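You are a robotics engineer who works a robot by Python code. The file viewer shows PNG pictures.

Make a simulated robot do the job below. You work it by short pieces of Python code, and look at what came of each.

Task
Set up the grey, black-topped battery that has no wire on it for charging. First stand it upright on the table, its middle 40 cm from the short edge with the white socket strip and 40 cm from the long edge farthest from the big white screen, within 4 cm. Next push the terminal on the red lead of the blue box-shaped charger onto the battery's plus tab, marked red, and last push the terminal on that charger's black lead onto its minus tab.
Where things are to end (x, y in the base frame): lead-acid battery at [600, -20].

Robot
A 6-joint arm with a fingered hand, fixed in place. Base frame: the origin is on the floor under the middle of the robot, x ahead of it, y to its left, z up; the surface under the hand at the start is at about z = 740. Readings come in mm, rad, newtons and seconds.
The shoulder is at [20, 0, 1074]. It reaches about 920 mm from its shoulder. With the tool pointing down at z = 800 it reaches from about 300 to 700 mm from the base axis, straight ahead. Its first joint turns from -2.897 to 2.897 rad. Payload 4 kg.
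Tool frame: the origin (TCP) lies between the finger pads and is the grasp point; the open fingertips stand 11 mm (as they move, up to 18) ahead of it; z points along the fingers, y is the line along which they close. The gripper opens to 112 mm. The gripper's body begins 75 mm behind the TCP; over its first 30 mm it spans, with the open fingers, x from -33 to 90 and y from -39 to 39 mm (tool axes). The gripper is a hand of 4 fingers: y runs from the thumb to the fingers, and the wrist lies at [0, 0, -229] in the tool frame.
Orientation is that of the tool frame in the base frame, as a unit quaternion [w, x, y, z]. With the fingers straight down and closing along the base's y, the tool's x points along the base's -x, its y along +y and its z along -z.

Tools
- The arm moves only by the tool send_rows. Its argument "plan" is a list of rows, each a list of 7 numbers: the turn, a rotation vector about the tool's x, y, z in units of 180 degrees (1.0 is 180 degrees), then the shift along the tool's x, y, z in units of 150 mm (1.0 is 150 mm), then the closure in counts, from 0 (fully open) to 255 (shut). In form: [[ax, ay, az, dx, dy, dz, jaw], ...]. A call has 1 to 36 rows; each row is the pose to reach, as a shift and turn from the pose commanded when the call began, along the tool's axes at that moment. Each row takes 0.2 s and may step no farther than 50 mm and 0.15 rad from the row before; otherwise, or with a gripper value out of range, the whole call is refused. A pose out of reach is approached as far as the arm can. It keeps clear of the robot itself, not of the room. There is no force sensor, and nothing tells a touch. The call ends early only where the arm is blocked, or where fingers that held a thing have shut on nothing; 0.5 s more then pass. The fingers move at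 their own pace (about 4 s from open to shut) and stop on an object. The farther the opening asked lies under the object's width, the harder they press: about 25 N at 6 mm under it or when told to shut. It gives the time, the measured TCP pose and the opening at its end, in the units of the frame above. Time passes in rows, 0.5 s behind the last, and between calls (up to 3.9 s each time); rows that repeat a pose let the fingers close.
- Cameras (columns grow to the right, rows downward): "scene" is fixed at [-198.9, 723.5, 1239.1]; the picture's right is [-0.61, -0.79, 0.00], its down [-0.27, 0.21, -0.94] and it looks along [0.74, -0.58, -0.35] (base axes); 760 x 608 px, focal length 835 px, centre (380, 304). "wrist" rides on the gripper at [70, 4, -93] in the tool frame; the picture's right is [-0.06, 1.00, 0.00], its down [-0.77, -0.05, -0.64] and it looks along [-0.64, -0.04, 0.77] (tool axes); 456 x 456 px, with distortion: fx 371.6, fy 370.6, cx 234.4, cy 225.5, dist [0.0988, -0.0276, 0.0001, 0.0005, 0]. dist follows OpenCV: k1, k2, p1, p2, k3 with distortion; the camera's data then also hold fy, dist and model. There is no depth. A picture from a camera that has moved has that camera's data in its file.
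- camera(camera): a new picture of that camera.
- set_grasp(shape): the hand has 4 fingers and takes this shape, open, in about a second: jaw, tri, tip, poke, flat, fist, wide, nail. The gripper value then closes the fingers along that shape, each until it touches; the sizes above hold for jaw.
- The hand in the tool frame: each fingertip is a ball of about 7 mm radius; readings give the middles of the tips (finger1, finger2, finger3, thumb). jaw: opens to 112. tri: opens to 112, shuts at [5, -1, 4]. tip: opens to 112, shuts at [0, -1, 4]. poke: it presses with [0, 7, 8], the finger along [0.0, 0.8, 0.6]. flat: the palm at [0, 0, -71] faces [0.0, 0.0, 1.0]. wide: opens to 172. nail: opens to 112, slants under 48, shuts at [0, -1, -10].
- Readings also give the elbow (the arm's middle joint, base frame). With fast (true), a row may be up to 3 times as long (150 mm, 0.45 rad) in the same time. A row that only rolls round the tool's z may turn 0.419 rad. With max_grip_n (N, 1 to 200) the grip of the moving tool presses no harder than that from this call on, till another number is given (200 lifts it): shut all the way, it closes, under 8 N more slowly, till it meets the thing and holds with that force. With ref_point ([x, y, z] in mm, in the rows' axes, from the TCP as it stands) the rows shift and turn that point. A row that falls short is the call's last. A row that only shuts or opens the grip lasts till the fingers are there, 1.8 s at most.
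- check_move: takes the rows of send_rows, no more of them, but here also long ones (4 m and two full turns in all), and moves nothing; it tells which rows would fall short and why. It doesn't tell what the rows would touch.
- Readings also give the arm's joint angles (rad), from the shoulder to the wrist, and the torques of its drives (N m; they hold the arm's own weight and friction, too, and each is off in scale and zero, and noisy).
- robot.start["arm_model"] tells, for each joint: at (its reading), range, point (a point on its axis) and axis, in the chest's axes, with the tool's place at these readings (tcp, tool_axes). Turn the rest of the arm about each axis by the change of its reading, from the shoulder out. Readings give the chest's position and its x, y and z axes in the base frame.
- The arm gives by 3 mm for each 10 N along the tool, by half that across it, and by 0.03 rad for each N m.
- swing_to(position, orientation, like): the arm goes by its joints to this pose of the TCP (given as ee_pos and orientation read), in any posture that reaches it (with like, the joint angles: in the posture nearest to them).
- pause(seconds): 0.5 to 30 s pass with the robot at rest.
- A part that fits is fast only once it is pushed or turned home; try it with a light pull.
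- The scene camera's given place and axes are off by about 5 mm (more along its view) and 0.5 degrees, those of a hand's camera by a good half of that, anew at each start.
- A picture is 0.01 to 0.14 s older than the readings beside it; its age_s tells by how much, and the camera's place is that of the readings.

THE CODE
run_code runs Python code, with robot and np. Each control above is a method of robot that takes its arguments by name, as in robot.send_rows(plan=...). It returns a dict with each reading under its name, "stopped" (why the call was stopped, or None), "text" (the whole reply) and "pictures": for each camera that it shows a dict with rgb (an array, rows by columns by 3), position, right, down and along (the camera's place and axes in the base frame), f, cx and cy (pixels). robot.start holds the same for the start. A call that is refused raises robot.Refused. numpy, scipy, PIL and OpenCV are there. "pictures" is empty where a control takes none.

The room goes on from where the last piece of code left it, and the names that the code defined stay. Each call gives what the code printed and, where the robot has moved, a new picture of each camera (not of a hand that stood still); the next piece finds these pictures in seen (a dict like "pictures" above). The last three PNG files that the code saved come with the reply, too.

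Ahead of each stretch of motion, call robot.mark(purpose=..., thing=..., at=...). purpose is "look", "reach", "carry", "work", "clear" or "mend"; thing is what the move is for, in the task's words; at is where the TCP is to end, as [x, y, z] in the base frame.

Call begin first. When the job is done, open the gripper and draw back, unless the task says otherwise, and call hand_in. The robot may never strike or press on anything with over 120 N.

Request:
begin()

```text
The code runs in /workdir/runs/start0.
time_s: 0.0
ee_pos: [340.7, 327.4, 1117.3]
orientation: [0.0, 0.0, 1.0, -0.001]
gripper_width: 112.0
shape: jaw
fingertips: [[19.0, 62.3, 5.0], [-0.2, 62.2, 4.5], [-19.2, 62.2, 4.3], [-0.8, -63.7, 2.6]]
joint angles: [-0.796, 0.342, 0.0, 1.621, 0.0, 1.178, -0.775]
joint torques: [0.4, -16.32, -0.55, -6.12, -0.05, 0.02, 0.19]
elbow: [137.4, 118.7, 1427.5]
chest position: [0.5, 0.1, 1073.6]
chest axes: [[1.0, 0.0, 0.0], [0.0, 1.0, 0.0], [0.0, 0.0, 1.0]]
at 0 s; pictures: scene, wrist
```

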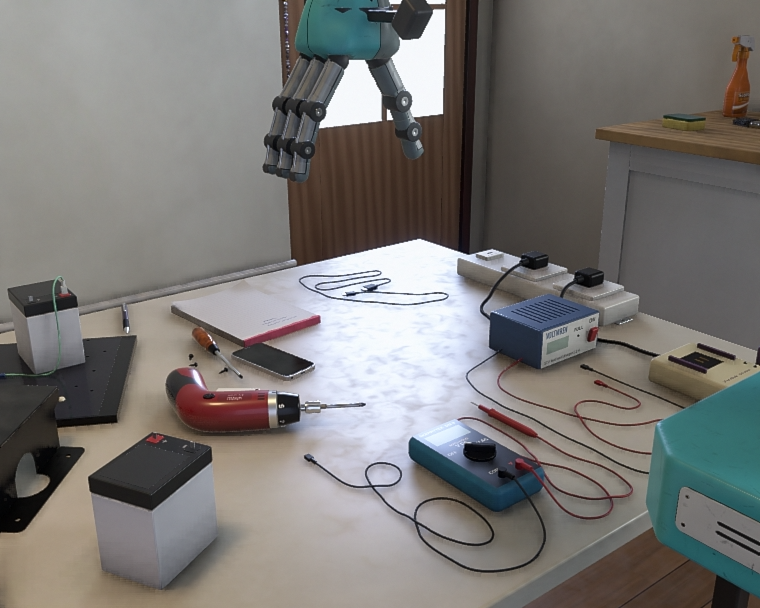

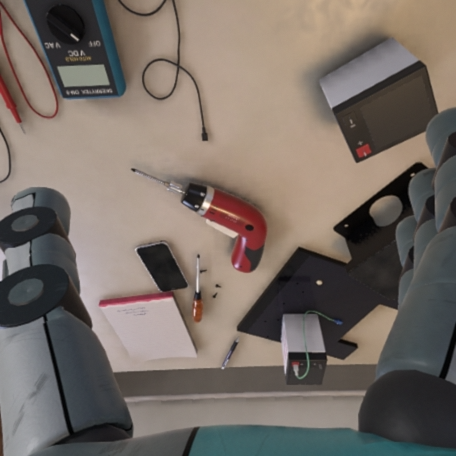

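```python
import numpy as np, cv2
from PIL import Image
s=robot.start
for k,v in s.items():
    if k not in('pictures',): print(k,v)
for k,p in s['pictures'].items():
    print(k,{a:b for a,b in p.items() if a!='rgb'})
def up(p,box,name,sc=4):
    im=Image.fromarray(p['rgb']).crop(box)
    im=im.resize((im.width*sc,im.height*sc),Image.BICUBIC); im.save(name)
up(s['pictures']['scene'],(0,0,760,608),'a.png',2)
up(s['pictures']['wrist'],(0,0,456,456),'b.png',3)
up(s['pictures']['scene'],(440,240,760,520),'c.png',4)
```

```text
stopped None
text time_s: 0.0
ee_pos: [340.7, 327.4, 1117.3]
orientation: [0.0, 0.0, 1.0, -0.001]
gripper_width: 112.0
shape: jaw
fingertips: [[19.0, 62.3, 5.0], [-0.2, 62.2, 4.5], [-19.2, 62.2, 4.3], [-0.8, -63.7, 2.6]]
joint angles: [-0.796, 0.342, 0.0, 1.621, 0.0, 1.178, -0.775]
joint torques: [0.4, -16.32, -0.55, -6.12, -0.05, 0.02, 0.19]
elbow: [137.4, 118.7, 1427.5]
chest position: [0.5, 0.1, 1073.6]
chest axes: [[1.0, 0.0, 0.0], [0.0, 1.0, 0.0], [0.0, 0.0, 1.0]]
time_s 0.0
ee_pos [340.7, 327.4, 1117.3]
orientation [0.0, 0.0, 1.0, -0.001]
gripper_width 112.0
shape jaw
fingertips [[19.0, 62.3, 5.0], [-0.2, 62.2, 4.5], [-19.2, 62.2, 4.3], [-0.8, -63.7, 2.6]]
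joint angles [-0.796, 0.342, 0.0, 1.621, 0.0, 1.178, -0.775]
joint torques [0.4, -16.32, -0.55, -6.12, -0.05, 0.02, 0.19]
elbow [137.4, 118.7, 1427.5]
chest position [0.5, 0.1, 1073.6]
chest axes [[1.0, 0.0, 0.0], [0.0, 1.0, 0.0], [0.0, 0.0, 1.0]]
arm_model {'at': [-0.79517, 0.34296, 0.0, 1.62159, 0.0, 1.17722, -0.77562], 'range': [[-2.86234, 2.86234], [-1.46608, 2.05949], [0.0, 0.0], [0.03491, 2.56563], [-1.46608, 1.46608], [-2.00713, 2.00713], [-3.00197, 3.00197]], 'point': [[20.0, 0.0, -164.7], [20.0, 0.0, 0.0], [47.4, 28.0, 109.8], [136.0, 118.3, 353.3], [290.8, 276.1, 301.9], [341.0, 327.3, 272.1], [341.0, 327.3, 202.1]], 'axis': [[0.0, 0.0, -1.0], [-0.714, 0.7002, 0.0], [0.0, 0.0, 0.0], [-0.714, 0.7002, 0.0], [-0.2686, -0.2739, -0.9235], [-0.714, 0.7001, 0.0], [-0.0001, -0.0001, -1.0]], 'slides': [False, False, False, False, False, False, False], 'tcp': [341.0, 327.3, 43.4], 'tool_axes': [[-1.0, 0.0, 0.0001], [0.0, 1.0, -0.0001], [-0.0001, -0.0001, -1.0]]}
scene {'position': array([-198.9,  723.5, 1239.1]), 'right': array([-0.6144, -0.789 ,  0.    ]), 'down': array([-0.2742,  0.2135, -0.9377]), 'along': array([ 0.7398, -0.5761, -0.3475]), 'f': 835.2, 'cx': 380.0, 'cy': 304.0, 'age_s': 0.024}
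wrist {'position': array([ 270.7,  332.8, 1209.7]), 'right': array([ 0.0643,  0.998 , -0.0012]), 'down': array([ 0.765 , -0.0486,  0.6423]), 'along': array([ 0.6409, -0.0422, -0.7664]), 'f': 371.6, 'cx': 234.4, 'cy': 225.5, 'fy': 370.6, 'dist': array([ 0.0988, -0.0276,  0.0001,  0.0005,  0.    ]), 'model': 'radial', 'age_s': 0.041}
at 0 s; pictures: a.png, b.png, c.png
```

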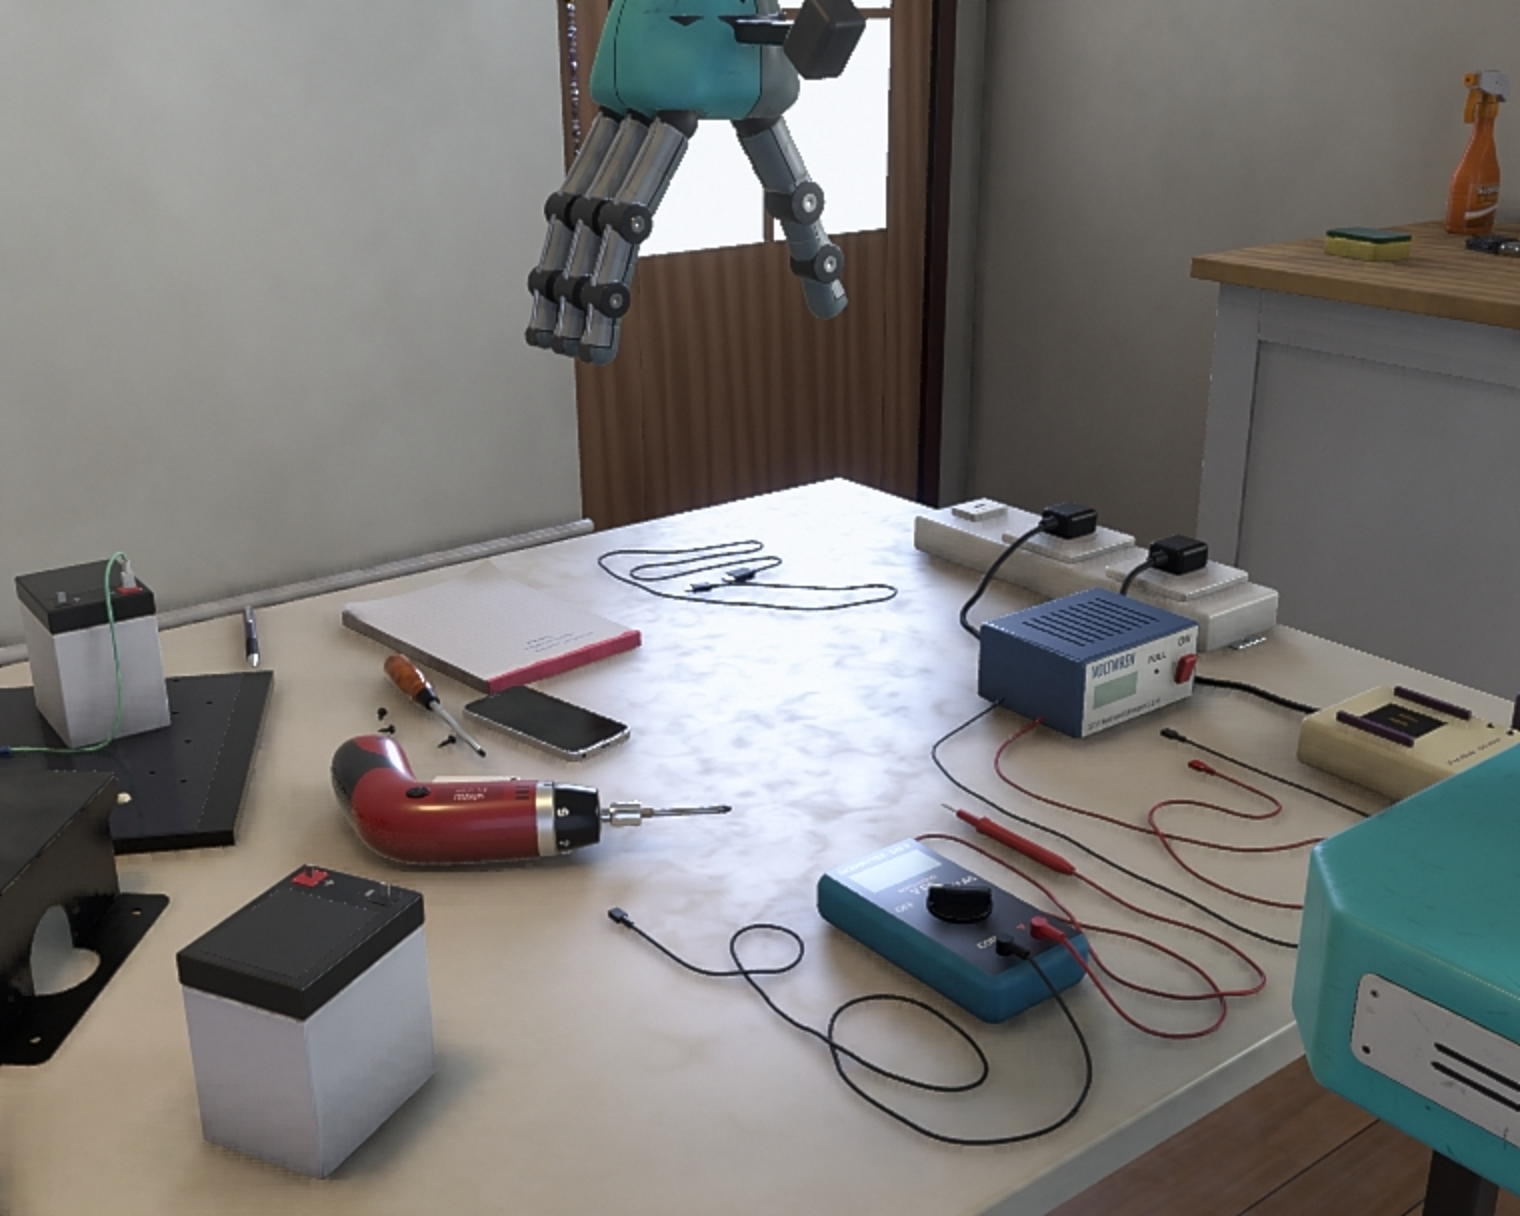

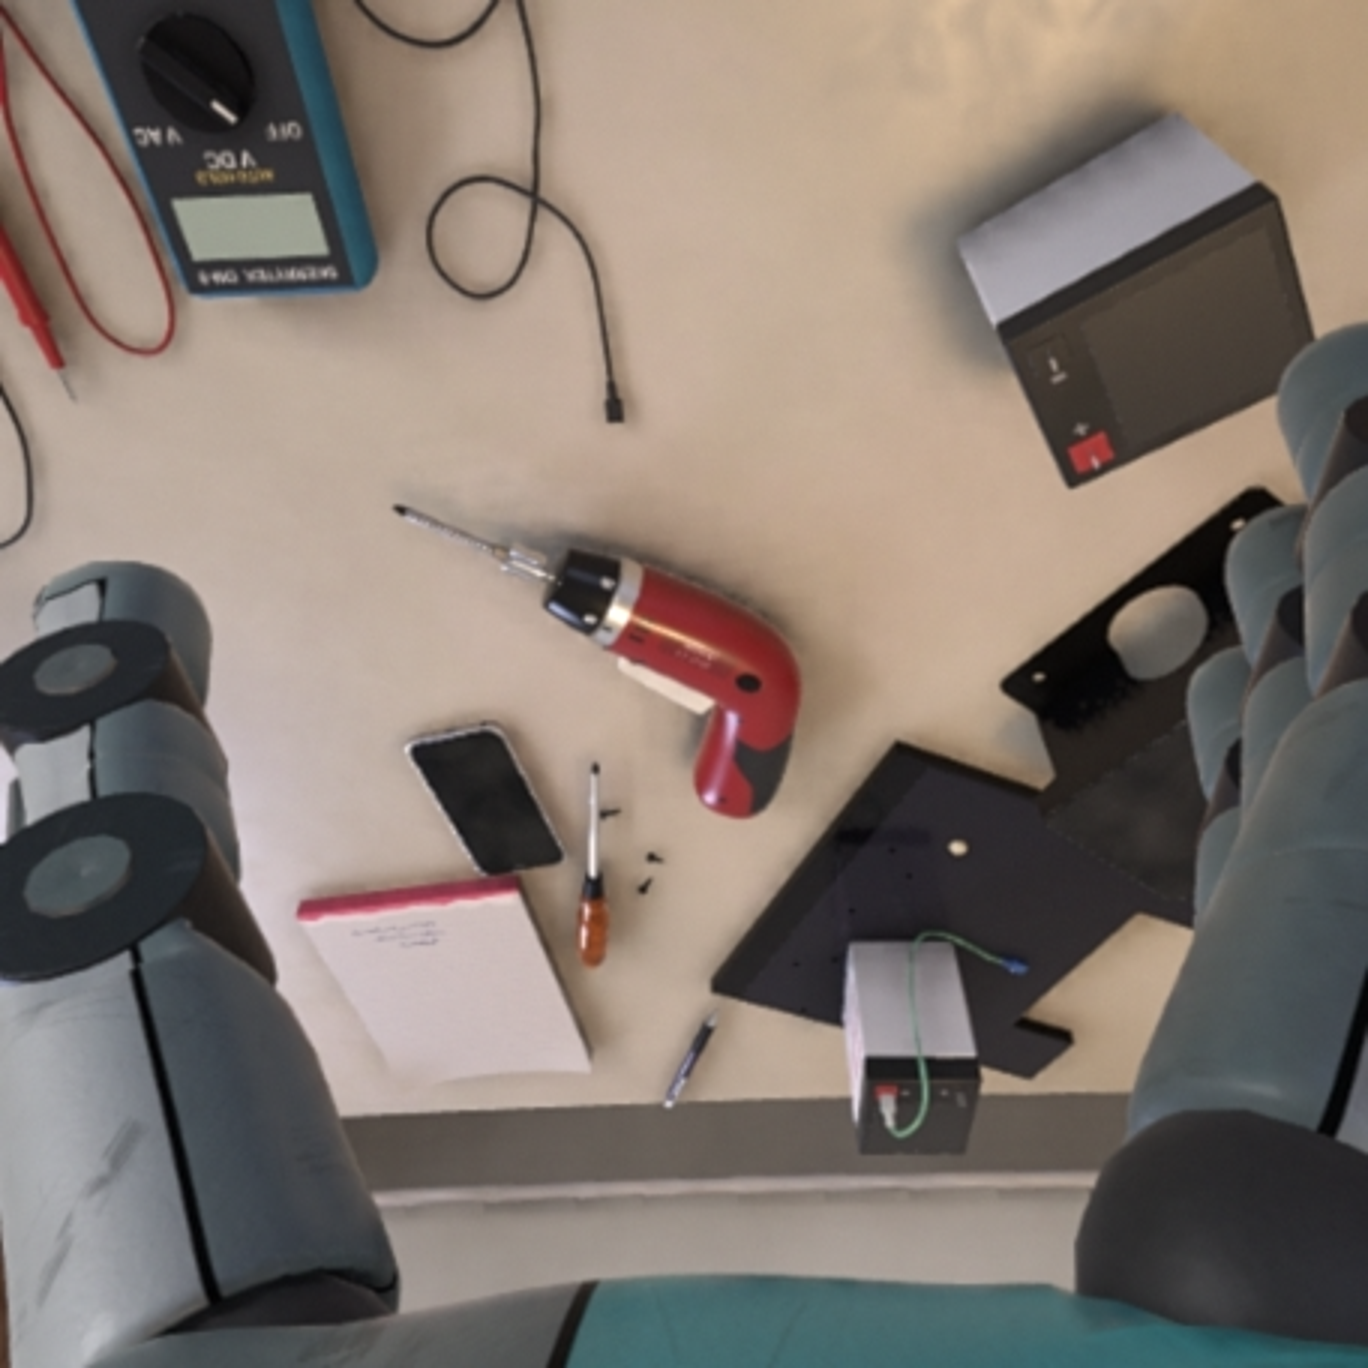

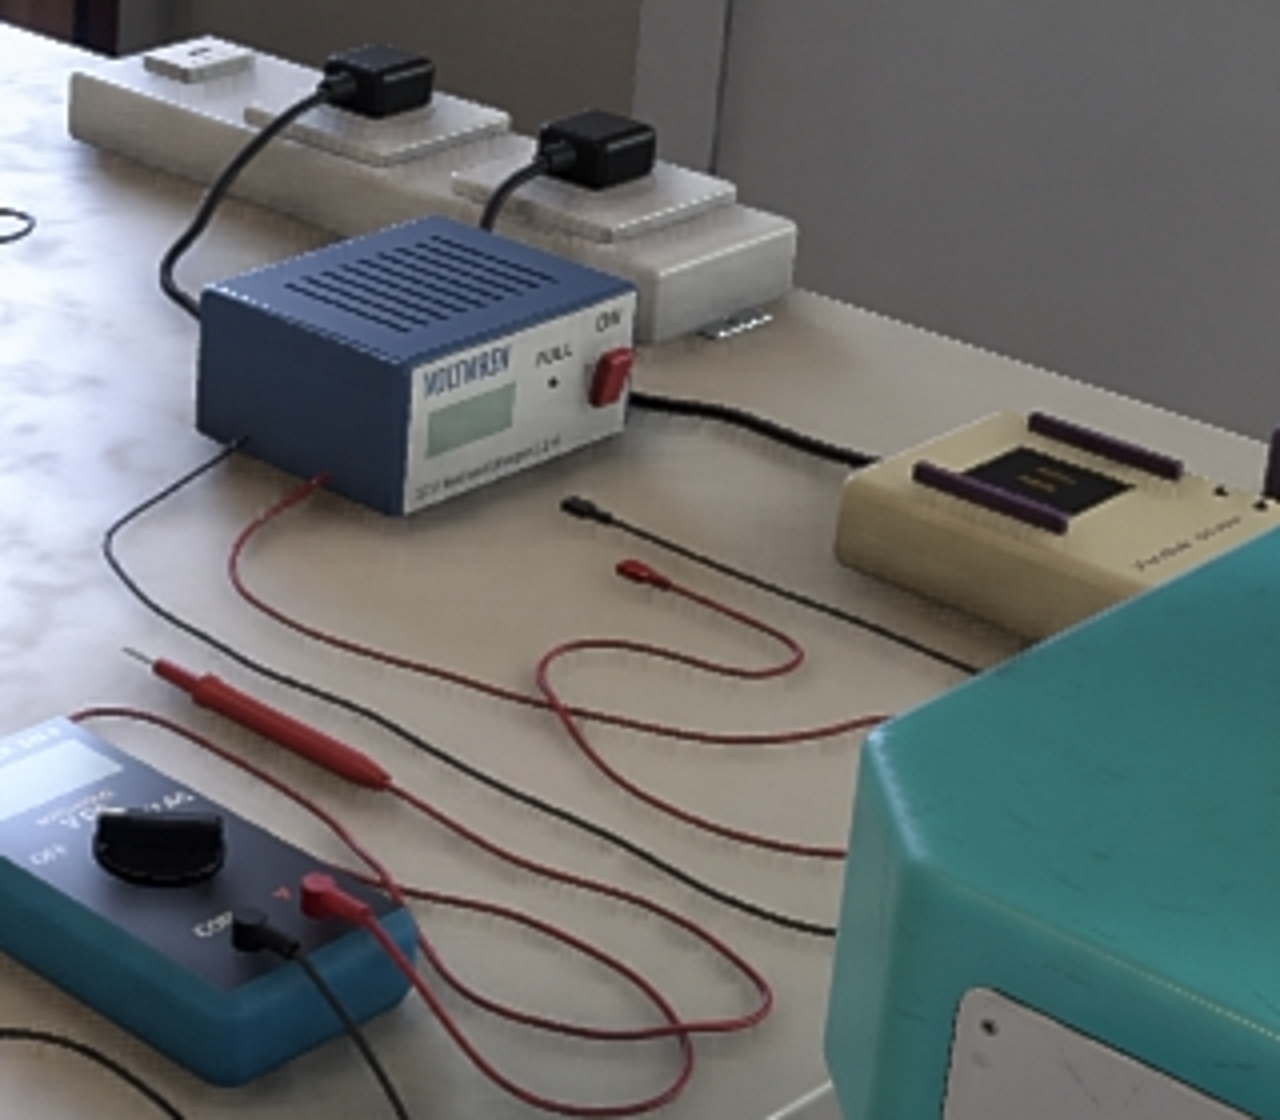

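```python
from scipy.spatial.transform import Rotation as Rot
np.set_printoptions(precision=2,suppress=True,linewidth=150)
def ray(p,u,v):
    if 'dist' in p:
        K=np.array([[p['f'],0,p['cx']],[0,p['fy'],p['cy']],[0,0,1]])
        x,y=cv2.undistortPoints(np.array([[[u,v]]],float),K,np.array(p['dist']))[0,0]
    else:
        x=(u-p['cx'])/p['f'];y=(v-p['cy'])/p['f']
    d=x*np.array(p['right'])+y*np.array(p['down'])+np.array(p['along'])
    return np.array(p['position'],float),d/np.linalg.norm(d)
def onz(p,u,v,z):
    o,d=ray(p,u,v); return o+d*(z-o[2])/d[2]
def proj(p,X):
    X=np.atleast_2d(np.array(X,float))-p['position']
    c=np.stack([X@p['right'],X@p['down'],X@p['along']],1)
    if 'dist' in p:
        K=np.array([[p['f'],0,p['cx']],[0,p['fy'],p['cy']],[0,0,1]])
        return cv2.projectPoints(c,np.zeros(3),np.zeros(3),K,np.array(p['dist']))[0][:,0].squeeze()
    return (c[:,:2]/c[:,2:]*p['f']+[p['cx'],p['cy']]).squeeze()
def tri(*obs):
    A=np.zeros((3,3));b=np.zeros(3);rs=[]
    for p,u,v in obs:
        o,d=ray(p,u,v);M=np.eye(3)-np.outer(d,d);A+=M;b+=M@o;rs.append((o,M))
    X=np.linalg.solve(A,b)
    return X,[round(float(np.linalg.norm(M@(X-o))),1) for o,M in rs]
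S0=s['pictures']['scene'];W0=s['pictures']['wrist']
pairs={'top plus-corner':((304/2,865/2),(1072/3,488/3)),'top minus-corner':((423/2,893/2),(1003/3,342/3)),'top near':((303/2,989/2),(1278/3,195/3)),'bot near':((325/2,1177/2),(1177/3,113/3)),'bot minus':((435/2,1071/2),(957/3,242/3)),
'drill tip':((731/2,809/2),(394/3,509/3)),'mm term':((612/2,911/2),(615/3,421/3)),'probe':((944/2,804/2),(73/3,398/3)),'redpatch':((308/2,878/2),(1090/3,452/3))}
for k,(a,b) in pairs.items(): print(k,tri((S0,*a),(W0,*b)))
for k,a in {'blk term tip':(440+563/4,240+503/4),'blk term rear':(440+612/4,240+519/4),'red tip':(440+618/4,240+567/4),'red rear':(440+668/4,240+585/4),'chg corner':(440+400/4,240+513/4),'chg c2':(440+197/4,240+428/4),'chg c3':(440+627/4,240+430/4),'far corner':(420,239),'near edge':(500,607),'near edge2':(648,510),'right edge':(700,333),'phone':(315,368),'phone2':(289,379),'pad':(320,322),'cable':(448,296),'cable2':(410,304),'blk lead bend':(466,375),'red bend':(498,383),'blk hidden':(648,472),'blkhid2':(684,407),'red hid':(661,420),'red hid2':(651,453),'mm':(409,455),'mm2':(458,432),'beige':(649,378),'beige2':(700,400)}.items():
    print(k,onz(S0,*a,740))
print(proj(S0,[600,-20,740]))
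up(S0,(80,420,230,600),'a.png',7)
up(W0,(310,30,456,180),'b.png',8)
# top-down map
xs=np.arange(1050,150,-1.0);ys=np.arange(750,-450,-1.0)
G=np.stack(np.meshgrid(xs,ys,indexing='ij'),-1).reshape(-1,2)
uv=proj(S0,np.c_[G,np.full(len(G),741)]).reshape(len(xs),len(ys),2).astype(np.float32)
m=cv2.remap(S0['rgb'],uv[...,0]-.5,uv[...,1]-.5,cv2.INTER_CUBIC)
cv2.circle(m,(750+20,1050-600),40,(255,0,0),1)
Image.fromarray(m).save('c.png')
```

```text
top plus-corner (array([497.72, 457.63, 841.24]), [2.3, 2.3])
top minus-corner (array([437.81, 425.15, 842.07]), [1.9, 1.9])
top near (array([397.33, 502.51, 841.89]), [1.5, 1.5])
bot near (array([397.62, 501.98, 744.61]), [1.3, 1.3])
bot minus (array([438.53, 426.  , 743.35]), [1.8, 1.8])
drill tip (array([531.11, 175.93, 770.11]), [1.2, 1.2])
mm term (array([505.33, 278.9 , 748.1 ]), [2.1, 2.1])
probe (array([477.93,  48.27, 755.11]), [0.4, 0.4])
redpatch (array([482.81, 461.74, 842.06]), [2.6, 2.6])
blk term tip [ 485.82 -174.48  740.  ]
blk term rear [ 466.29 -177.41  740.  ]
red tip [ 439.89 -147.6   740.  ]
red rear [ 420.44 -149.69  740.  ]
chg corner [ 515.92 -121.93  740.  ]
chg c2 [ 614.88 -119.29  740.  ]
chg c3 [ 513.94 -245.82  740.  ]
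far corner [1131.4  -422.79  740.  ]
near edge [201.76 279.33 740.  ]
near edge2 [210.72  53.8  740.  ]
right edge [ 450.98 -420.29  740.  ]
phone [713.48 130.4  740.  ]
phone2 [705.32 179.01 740.  ]
pad [857.14  24.73 740.  ]
cable [ 821.96 -223.61  740.  ]
cable2 [ 831.95 -144.63  740.  ]
blk lead bend [564.24 -23.25 740.  ]
red bend [518.59 -40.12 740.  ]
blk hidden [254.93  -8.54 740.  ]
blkhid2 [ 320.9  -178.44  740.  ]
red hid [ 318.24 -124.71  740.  ]
red hid2 [277.65 -46.33 740.  ]
mm [446.79 178.2  740.  ]
mm2 [451.79  96.52 740.  ]
beige [ 401.09 -216.91  740.  ]
beige2 [ 319.49 -212.54  740.  ]
[447.06 367.17]
at 0 s; pictures: a.png, b.png, c.png
```

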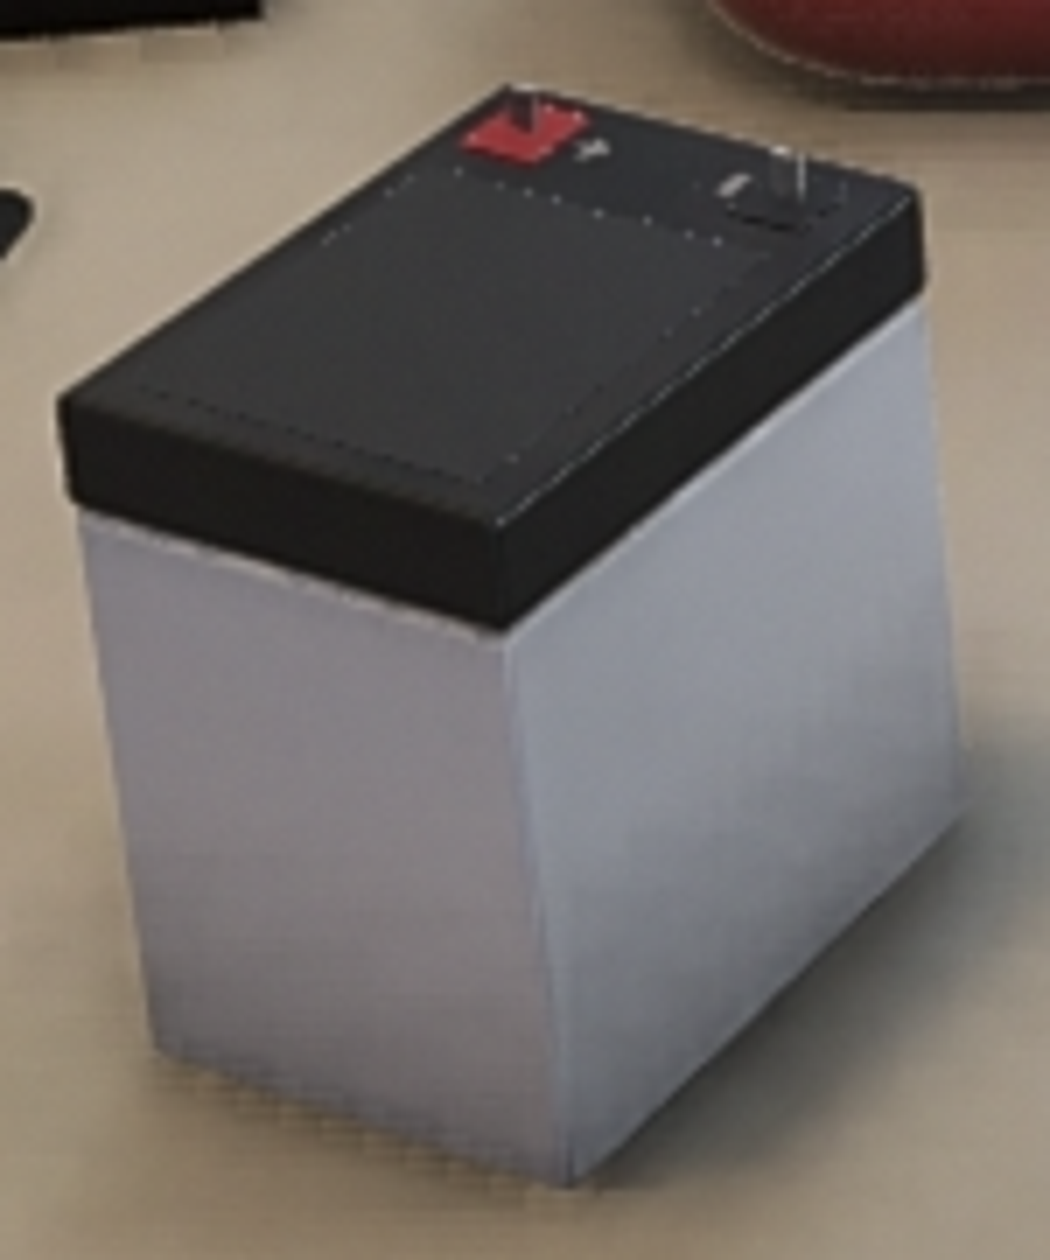

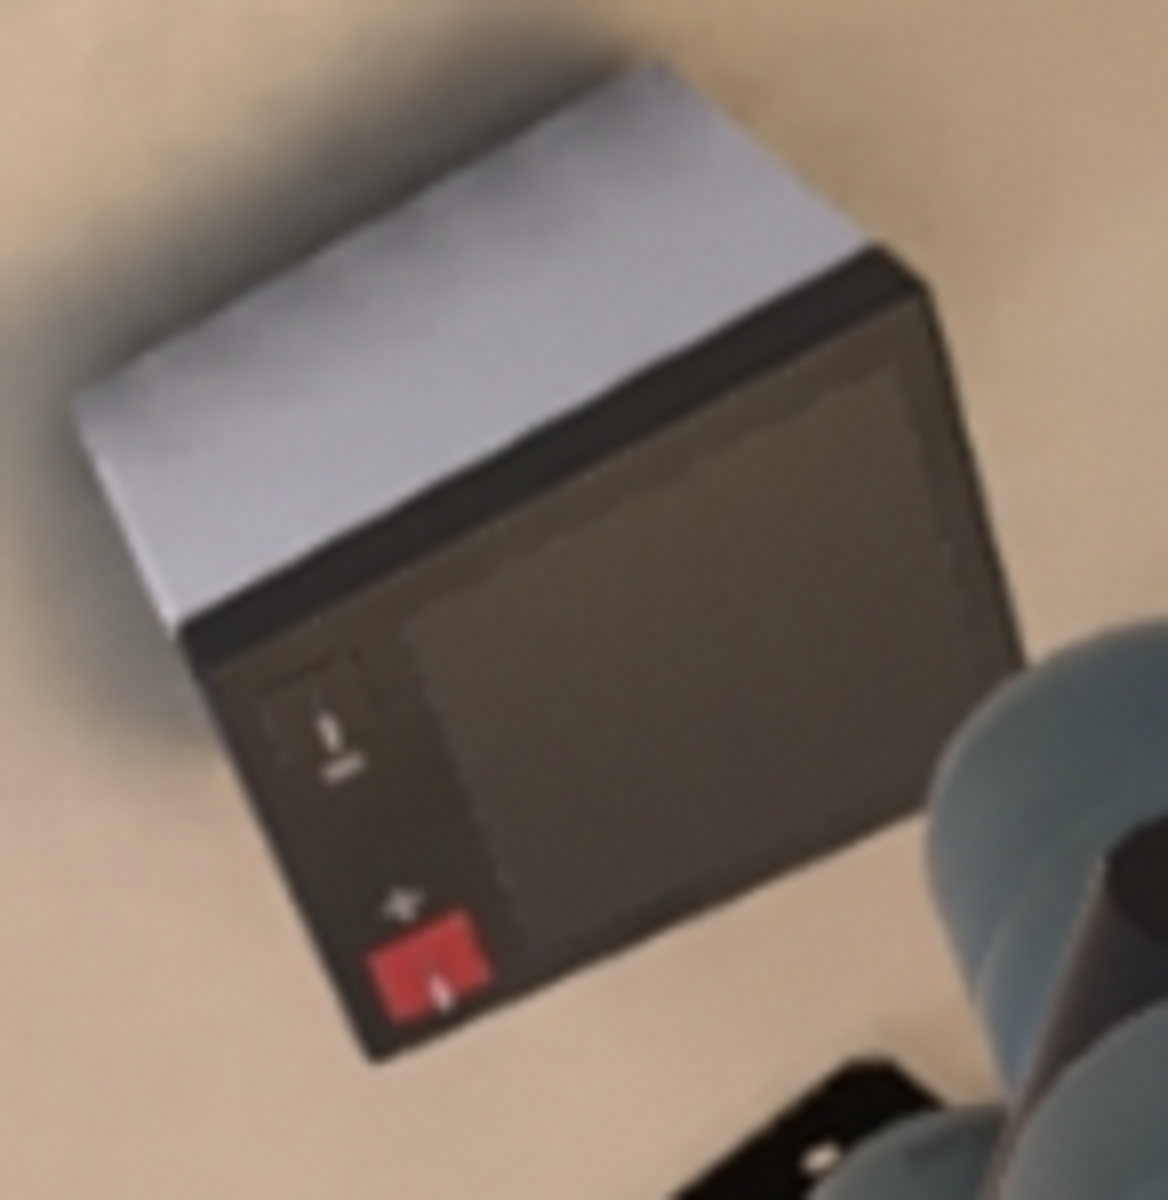

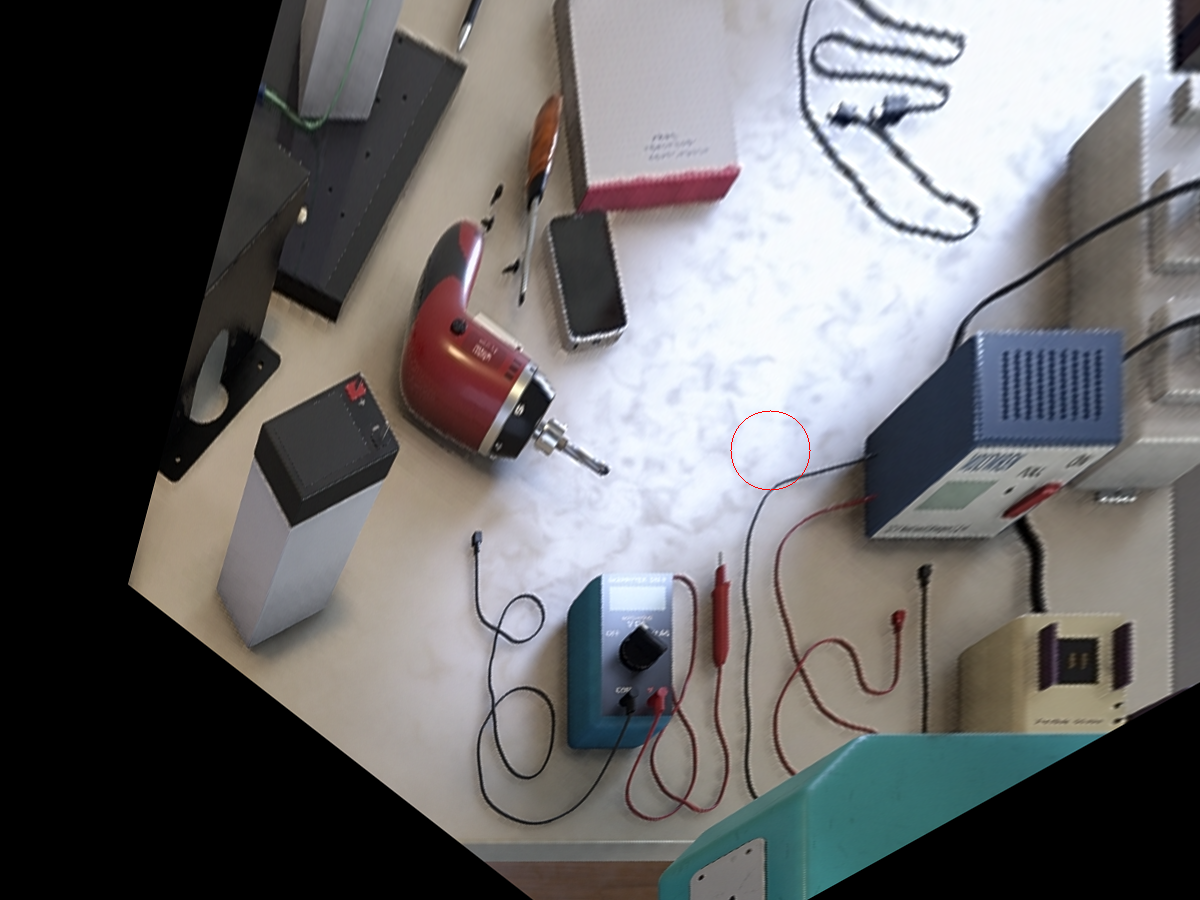

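```python
from scipy.optimize import least_squares
AM=s['arm_model'];CH=np.array([0,0,1073.8])
q0=np.array(AM['at']);PT=np.array(AM['point']);AX=np.array(AM['axis']);RG=np.array(AM['range'])
def fk(q,pts=False):
    R=np.eye(3);t=np.zeros(3);P=[]
    for i in range(7):
        P.append(R@PT[i]+t+CH)
        if i==2: continue
        Ri=Rot.from_rotvec(AX[i]/np.linalg.norm(AX[i])*(q[i]-q0[i])).as_matrix()
        t=t+R@(PT[i]-Ri@PT[i]);R=R@Ri
    p=R@np.array(AM['tcp'])+t+CH;Rt=R@np.array(AM['tool_axes']).T
    return (p,Rt,np.array(P)) if pts else (p,Rt)
IDX=[0,1,3,4,5,6]
def ik(p,R,qi):
    def f(x):
        q=np.zeros(7);q[IDX]=x;pp,RR=fk(q)
        return np.r_[pp-p,300*Rot.from_matrix(RR@R.T).as_rotvec()]
    x0=np.clip(np.array(qi)[IDX],RG[IDX,0]+1e-3,RG[IDX,1]-1e-3)
    r=least_squares(f,x0,bounds=(RG[IDX,0],RG[IDX,1]),max_nfev=60)
    q=np.zeros(7);q[IDX]=r.x
    return q,np.linalg.norm(r.fun)
def Rins(psi,a=0):
    psi=np.radians(psi);a=np.radians(a)
    h=np.array([np.cos(psi),np.sin(psi),0]);u=np.array([0,0,1.])
    z=h*np.cos(a)-u*np.sin(a);x=u*np.cos(a)+h*np.sin(a)
    return np.c_[x,np.cross(z,x),z]
def Rdown(yaw): return Rot.from_euler('z',yaw,degrees=True).as_matrix()@np.diag([-1.,1,-1])
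rng=np.random.default_rng(0)
for a in (0,20):
  for psi in range(-120,121,15):
    R=Rins(psi,a);h=np.array([np.cos(np.radians(psi)),np.sin(np.radians(psi)),0])
    p=np.array([615,-8,855])-23*h
    sols=[]
    for k in range(8):
        qi=np.array([0,.6,0,1.6,rng.uniform(-1.3,1.3),rng.uniform(-1.8,1.8),rng.uniform(-3,3)])
        q,e=ik(p,R,qi)
        if e<.5 and not any(np.abs(q-x).max()<.05 for x in sols): sols.append(q)
    print(a,psi,sols)
```

```text
0 -120 []
0 -105 []
0 -90 []
0 -75 []
0 -60 []
0 -45 []
0 -30 []
0 -15 [array([-0.  ,  1.32,  0.  ,  2.07, -0.82, -1.94,  0.79])]
0 0 [array([ 0.01,  1.26,  0.  ,  2.13,  0.05, -1.82,  1.62])]
0 15 [array([ 0.04,  1.33,  0.  ,  2.06,  0.89, -1.96,  2.42])]
0 30 []
0 45 []
0 60 []
0 75 []
0 90 []
0 105 []
0 120 []
20 -120 []
20 -105 []
20 -90 []
20 -75 []
20 -60 [array([-0.54,  1.28,  0.  ,  1.48,  1.25,  0.14,  2.78])]
20 -45 [array([-0.52,  1.2 ,  0.  ,  1.79,  1.18, -0.2 ,  2.91])]
20 -30 [array([-0.46,  1.18,  0.  ,  2.01,  1.19, -0.57,  2.97])]
20 -15 [array([-0.35,  1.19,  0.  ,  2.15,  1.24, -0.97,  2.98])]
20 0 [array([ 0.14,  1.08,  0.  ,  2.21, -0.58, -1.33,  0.95])]
20 15 [array([ 0.39,  1.19,  0.  ,  2.14, -1.24, -0.93,  0.16])]
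20 30 [array([ 0.49,  1.18,  0.  ,  1.99, -1.18, -0.53,  0.18])]
20 45 [array([ 0.55,  1.21,  0.  ,  1.76, -1.18, -0.16,  0.24])]
20 60 [array([ 0.56,  1.29,  0.  ,  1.44, -1.26,  0.17,  0.38])]
20 75 []
20 90 []
20 105 []
20 120 []
at 0 s; pictures: none, as the robot has not moved
```

```python
from scipy.spatial.transform import Slerp
CMD={'p':np.array([341.0,327.3,1117.2]),'R':np.diag([-1.,1,-1]),'j':0}
LOG=[]
def q2R(q): return Rot.from_quat([q[1],q[2],q[3],q[0]]).as_matrix()
def rows_of(poses):
    out=[]
    for p,R,j in poses:
        rv=Rot.from_matrix(CMD['R'].T@R).as_rotvec()/np.pi
        d=CMD['R'].T@(np.array(p,float)-CMD['p'])/150
        out.append([*map(float,rv),*map(float,d),float(j)])
    return out
def send(poses,show=True,**kw):
    r=robot.send_rows(plan=rows_of(poses),**kw)
    CMD.update(p=np.array(poses[-1][0],float),R=poses[-1][1],j=poses[-1][2])
    LOG.append(r)
    if show:
        print(r['text'])
        print('cmd',CMD['p'],'err',np.array(r['ee_pos'])-CMD['p'],'rot err deg',np.degrees(Rot.from_matrix(q2R(r['orientation'])@CMD['R'].T).as_rotvec()))
    if r['stopped']: print('STOPPED',r['stopped'])
    return r
def timed(fn,vmax=40,wmax=0.14,ramp=3,N=400):
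    # fn(s)->(p,R,j), s in 0..1 ; rows evenly spaced in effort with soft start and end
    ss=np.linspace(0,1,N+1);ps=[fn(x) for x in ss]
    c=[0]
    for a,b in zip(ps,ps[1:]):
        c.append(c[-1]+max(np.linalg.norm(b[0]-a[0])/vmax,Rot.from_matrix(a[1].T@b[1]).magnitude()/wmax,1e-9))
    L=c[-1];n=1
    while True:
        k=np.arange(1,n+1);w=np.minimum(1,np.minimum(k,n+1-k)/(ramp+0.0))
        if w.sum()>=L:break
        n+=1
    t=np.cumsum(w)/w.sum()*L
    return [fn(x) for x in np.interp(t,c,ss)]
def bez(P,s):
    P=[np.array(x,float) for x in P]
    while len(P)>1: P=[a+(b-a)*s for a,b in zip(P,P[1:])]
    return P[0]
def path(ctrl,R=None,j=None,rs=(0,1),**kw):
    p0,R0,j0=CMD['p'].copy(),CMD['R'].copy(),CMD['j']
    R=R0 if R is None else R;j=j0 if j is None else j
    rv=Rot.from_matrix(R0.T@R).as_rotvec()
    def fn(s):
        u=np.clip((s-rs[0])/(rs[1]-rs[0]),0,1)
        return bez([p0]+list(ctrl),s),R0@Rot.from_rotvec(rv*u).as_matrix(),j
    return timed(fn,**kw)
def chk(poses): print(len(poses),robot.check_move(plan=rows_of(poses))['text'])
# battery from wrist picture alone
cs=[onz(W0,310+u/8,30+v/8,841) for u,v in((205,675),(372,1065),(930,288))]
print(cs,(cs[1]+cs[2])/2,np.degrees(np.arctan2(*(cs[0]-cs[2])[1::-1])))
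P=path([[430,460,1050],[447,480,900]],Rdown(118))
chk(P)
robot.mark(purpose='reach',thing='grey black-topped battery with no wire',at=[447,480,813])
r=send(P)
```

```text
[array([437.31, 425.26, 841.  ]), array([496.36, 455.01, 841.  ]), array([397.47, 502.1 , 841.  ])] [446.92 478.56 841.  ] -62.597573472876405
17 every row is in reach
fingertips at the last pose, as now bent (base frame): [[401.0, 434.0, 895.0], [392.0, 451.0, 895.0], [383.0, 468.0, 895.0], [503.0, 510.0, 897.0]]
time_s: 3.9
ee_pos: [447.3, 479.1, 901.0]
orientation: [0.001, 0.858, -0.514, 0.0]
gripper_width: 112.0
shape: jaw
fingertips: [[19.0, 62.3, 5.0], [-0.2, 62.2, 4.5], [-19.2, 62.2, 4.3], [-0.8, -63.7, 2.6]]
joint angles: [-0.841, 1.059, 0.0, 0.983, -0.003, 1.103, -2.789]
joint torques: [0.14, -26.47, -0.33, -5.74, 0.08, -0.05, 0.22]
elbow: [259.8, 264.8, 1229.7]
joints allow a turn about the tool's z of: [5.76, -0.175]
chest position: [0.5, 0.1, 1073.6]
chest axes: [[1.0, 0.0, 0.0], [0.0, 1.0, 0.0], [0.0, 0.0, 1.0]]
cmd [447. 480. 900.] err [ 0.3 -0.9  1. ] rot err deg [-0.1   0.06  0.15]
at 4 s; pictures: scene, wrist
```

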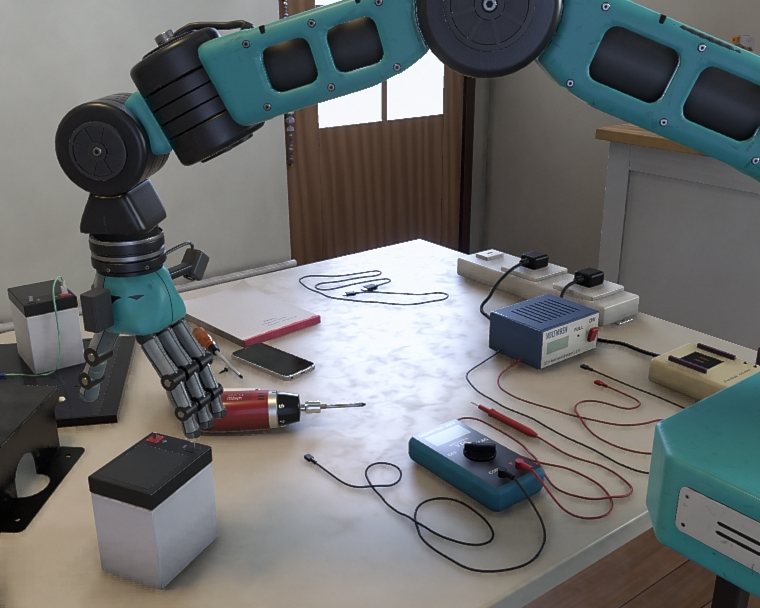

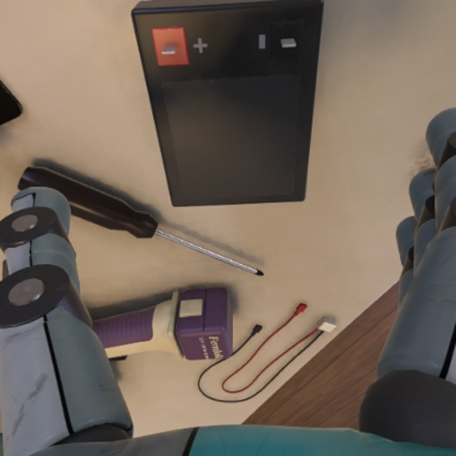

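```python
W1=seen['wrist'];S1=seen['scene'];r1=r
from PIL import ImageDraw
def zoom(p,box,name,sc=6,step=10,marks=(),gain=1.0,gamma=1.0):
    rgb=p['rgb'] if isinstance(p,dict) else p
    a=np.clip((np.asarray(rgb,float)/255*gain)**gamma*255,0,255).astype(np.uint8)
    im=Image.fromarray(a).crop(box);im=im.resize((im.width*sc,im.height*sc),Image.BICUBIC)
    d=ImageDraw.Draw(im)
    for u in range(-(-box[0]//step)*step,box[2],step):
        x=(u-box[0])*sc;d.line([x,0,x,8],fill=(255,255,0));d.text((x+2,8),str(u),fill=(255,255,0))
    for v in range(-(-box[1]//step)*step,box[3],step):
        y=(v-box[1])*sc;d.line([0,y,8,y],fill=(255,255,0));d.text((10,y-4),str(v),fill=(255,255,0))
    for m in marks:
        m=np.atleast_2d(m);pts=[((u-box[0])*sc,(v-box[1])*sc) for u,v in m]
        if len(pts)==1:
            x,y=pts[0];d.ellipse([x-3,y-3,x+3,y+3],outline=(0,255,0))
        else: d.line(pts,fill=(0,255,0))
    im.save(name)
zoom(W1,(120,0,340,220),'a.png',6,gamma=.7)
zoom(W1,(140,15,320,80),'b.png',8,gamma=.7)
print({a:b for a,b in W1.items() if a!='rgb'})
cs=[onz(W1,*x,841) for x in((131,10),(324,2),(305.5,201),(172,206.5))]
print(cs,np.mean(cs,0),[np.linalg.norm(cs[i]-cs[i-1]) for i in range(4)])
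```

```text
{'position': array([477.9, 415.8, 992. ]), 'right': array([-0.91, -0.41,  0.  ]), 'down': array([-0.32,  0.7 ,  0.64]), 'along': array([-0.27,  0.58, -0.77]), 'f': 371.6, 'cx': 234.4, 'cy': 225.5, 'fy': 370.6, 'dist': array([ 0.1 , -0.03,  0.  ,  0.  ,  0.  ]), 'model': 'radial', 'age_s': 0.042}
[array([498.7 , 456.44, 841.  ]), array([438.82, 426.54, 841.  ]), array([399.34, 501.63, 841.  ]), array([459.13, 532.57, 841.  ])] [449.  479.3 841. ] [np.float64(85.7962274723525), np.float64(66.9244348490452), np.float64(84.83791558284166), np.float64(67.32312453033592)]
at 4 s; pictures: a.png, b.png
```

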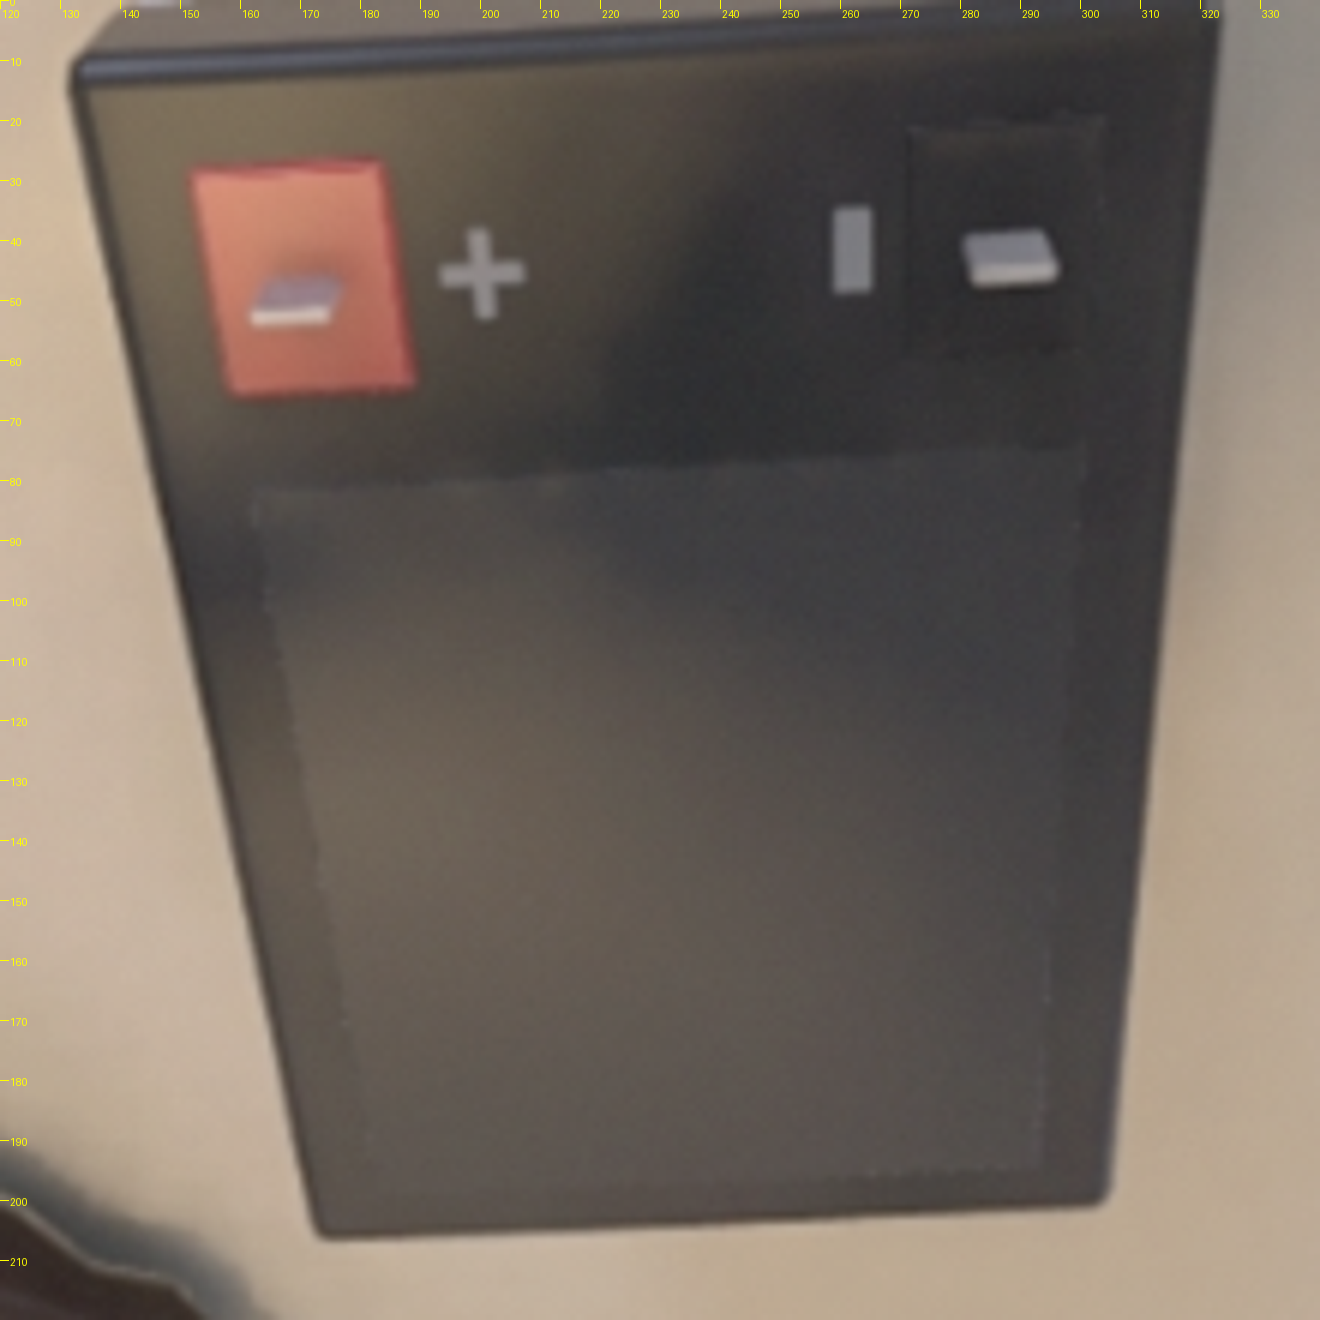

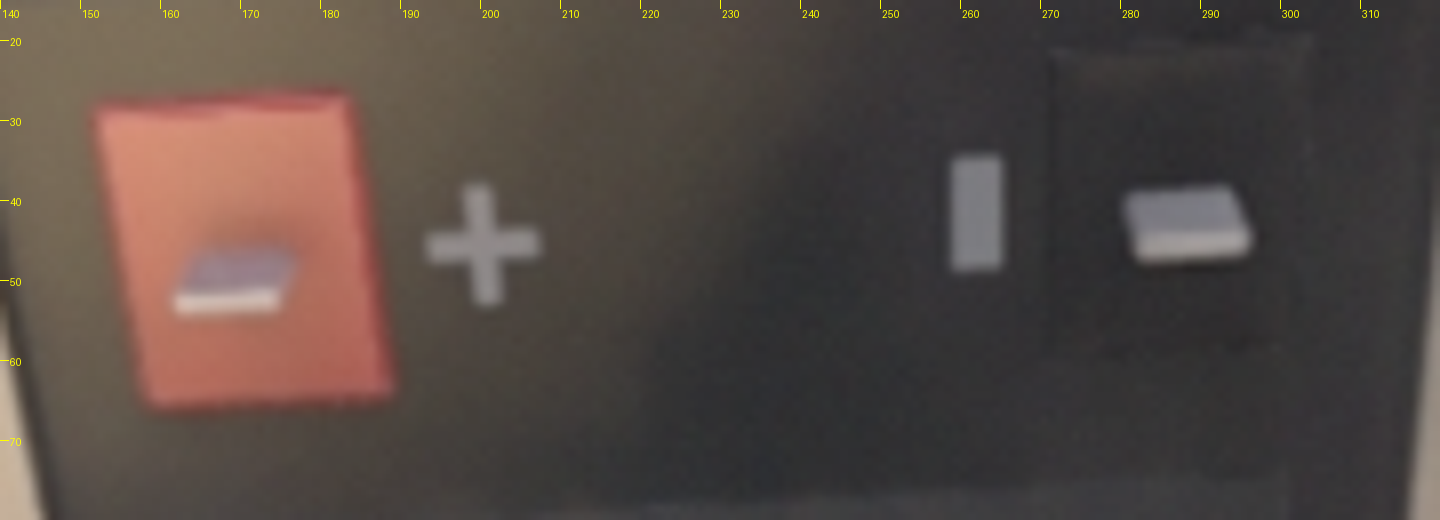

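```python
P=path([[448,481,811]],Rdown(117.4),j=40,vmax=25)
P+= [(P[-1][0],P[-1][1],255)]
r=send(P)
```

```text
time_s: 9.7
ee_pos: [447.3, 480.7, 813.0]
orientation: [0.001, 0.855, -0.518, -0.001]
gripper_width: 0.0
shape: jaw
fingertips: [[19.0, 0.2, 2.8], [0.3, 5.2, 4.9], [-19.7, 1.7, 4.0], [-0.6, -6.6, 3.2]]
joint angles: [-0.843, 1.192, 0.0, 0.99, -0.002, 0.963, -2.779]
joint torques: [0.18, -27.18, -0.32, -5.62, 0.02, 0.02, 0.19]
elbow: [269.5, 280.3, 1182.3]
joints allow a turn about the tool's z of: [5.76, -0.175]
chest position: [0.5, 0.1, 1073.6]
chest axes: [[1.0, 0.0, 0.0], [0.0, 1.0, 0.0], [0.0, 0.0, 1.0]]
cmd [448. 481. 811.] err [-0.7 -0.3  2. ] rot err deg [-0.04  0.16  0.18]
at 10 s; pictures: scene, wrist
```

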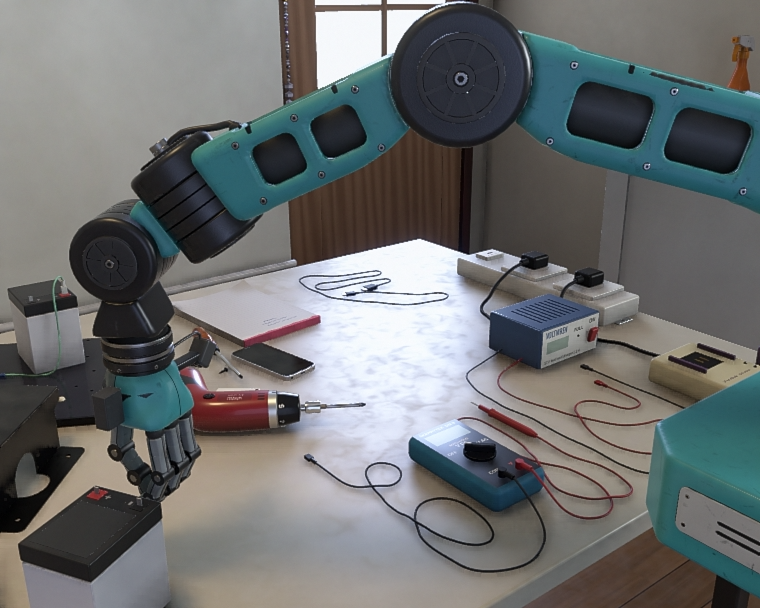

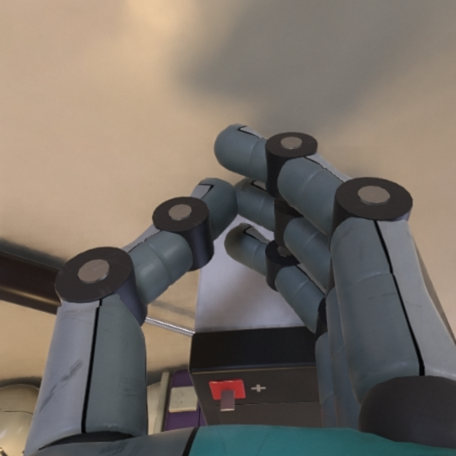

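```python
W2=seen['wrist'];S2=seen['scene'];r2=r
print([ (np.round(p[0],1),p[2]) for p in P])
zoom(S2,(0,330,260,608),'a.png',4,step=20,gamma=.8)
zoom(W2,(0,200,380,456),'b.png',4,step=20,gamma=.7)
for k,x in {'far':(94,486),'minus':(161,503),'near':(89,567),'left':(18,545)}.items(): print(k,onz(S2,*x,840))
for k,x in {'plus corner':(190,372),'bot plus':(204,226),'patch':(227,389)}.items(): print(k,onz(W2,*x,840),onz(W2,*x,740))
for k,x in {'sd tip':(264,274),'sd neck':(156,231),'sd end':(22,175),'drill':(230,290),'drill2':(232,357),'edge':(397,285),'edge2':(243,424),'red':(305,305)}.items(): print(k,onz(W1,*x,745),proj(W2,onz(W1,*x,745)))
print(list(r['pictures'].keys()))
```

```text
[(array([447.1, 480.1, 892.6]), 40), (array([447.2, 480.2, 877.8]), 40), (array([447.5, 480.5, 855.5]), 40), (array([447.8, 480.8, 833.3]), 40), (array([447.9, 480.9, 818.4]), 40), (array([448., 481., 811.]), 40), (array([448., 481., 811.]), 255)]
far [445.09 535.9  840.  ]
minus [385.2  500.96 840.  ]
near [339.75 578.23 840.  ]
left [399.66 612.1  840.  ]
plus corner [442.66 529.14 840.  ] [389.42 705.17 740.  ]
bot plus [461.16 467.98 840.  ] [436.59 549.19 740.  ]
patch [426.95 534.69 840.  ] [349.34 719.33 740.  ]
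sd tip [339.72 648.45 745.  ] [273.82 356.49]
sd neck [451.35 638.26 745.  ] [137.29 314.12]
sd end [558.98 625.17 745.  ] [-43.17 258.42]
drill [360.13 683.8  745.  ] [231.88 372.61]
drill2 [307.46 795.67 745.  ] [235.25 436.62]
edge [214.58 607.76 745.  ] [439.73 368.44]
edge2 [217.36 955.13 745.  ] [248.76 496.33]
red [278.9  672.85 745.  ] [323.95 387.16]
[]
at 10 s; pictures: a.png, b.png
```

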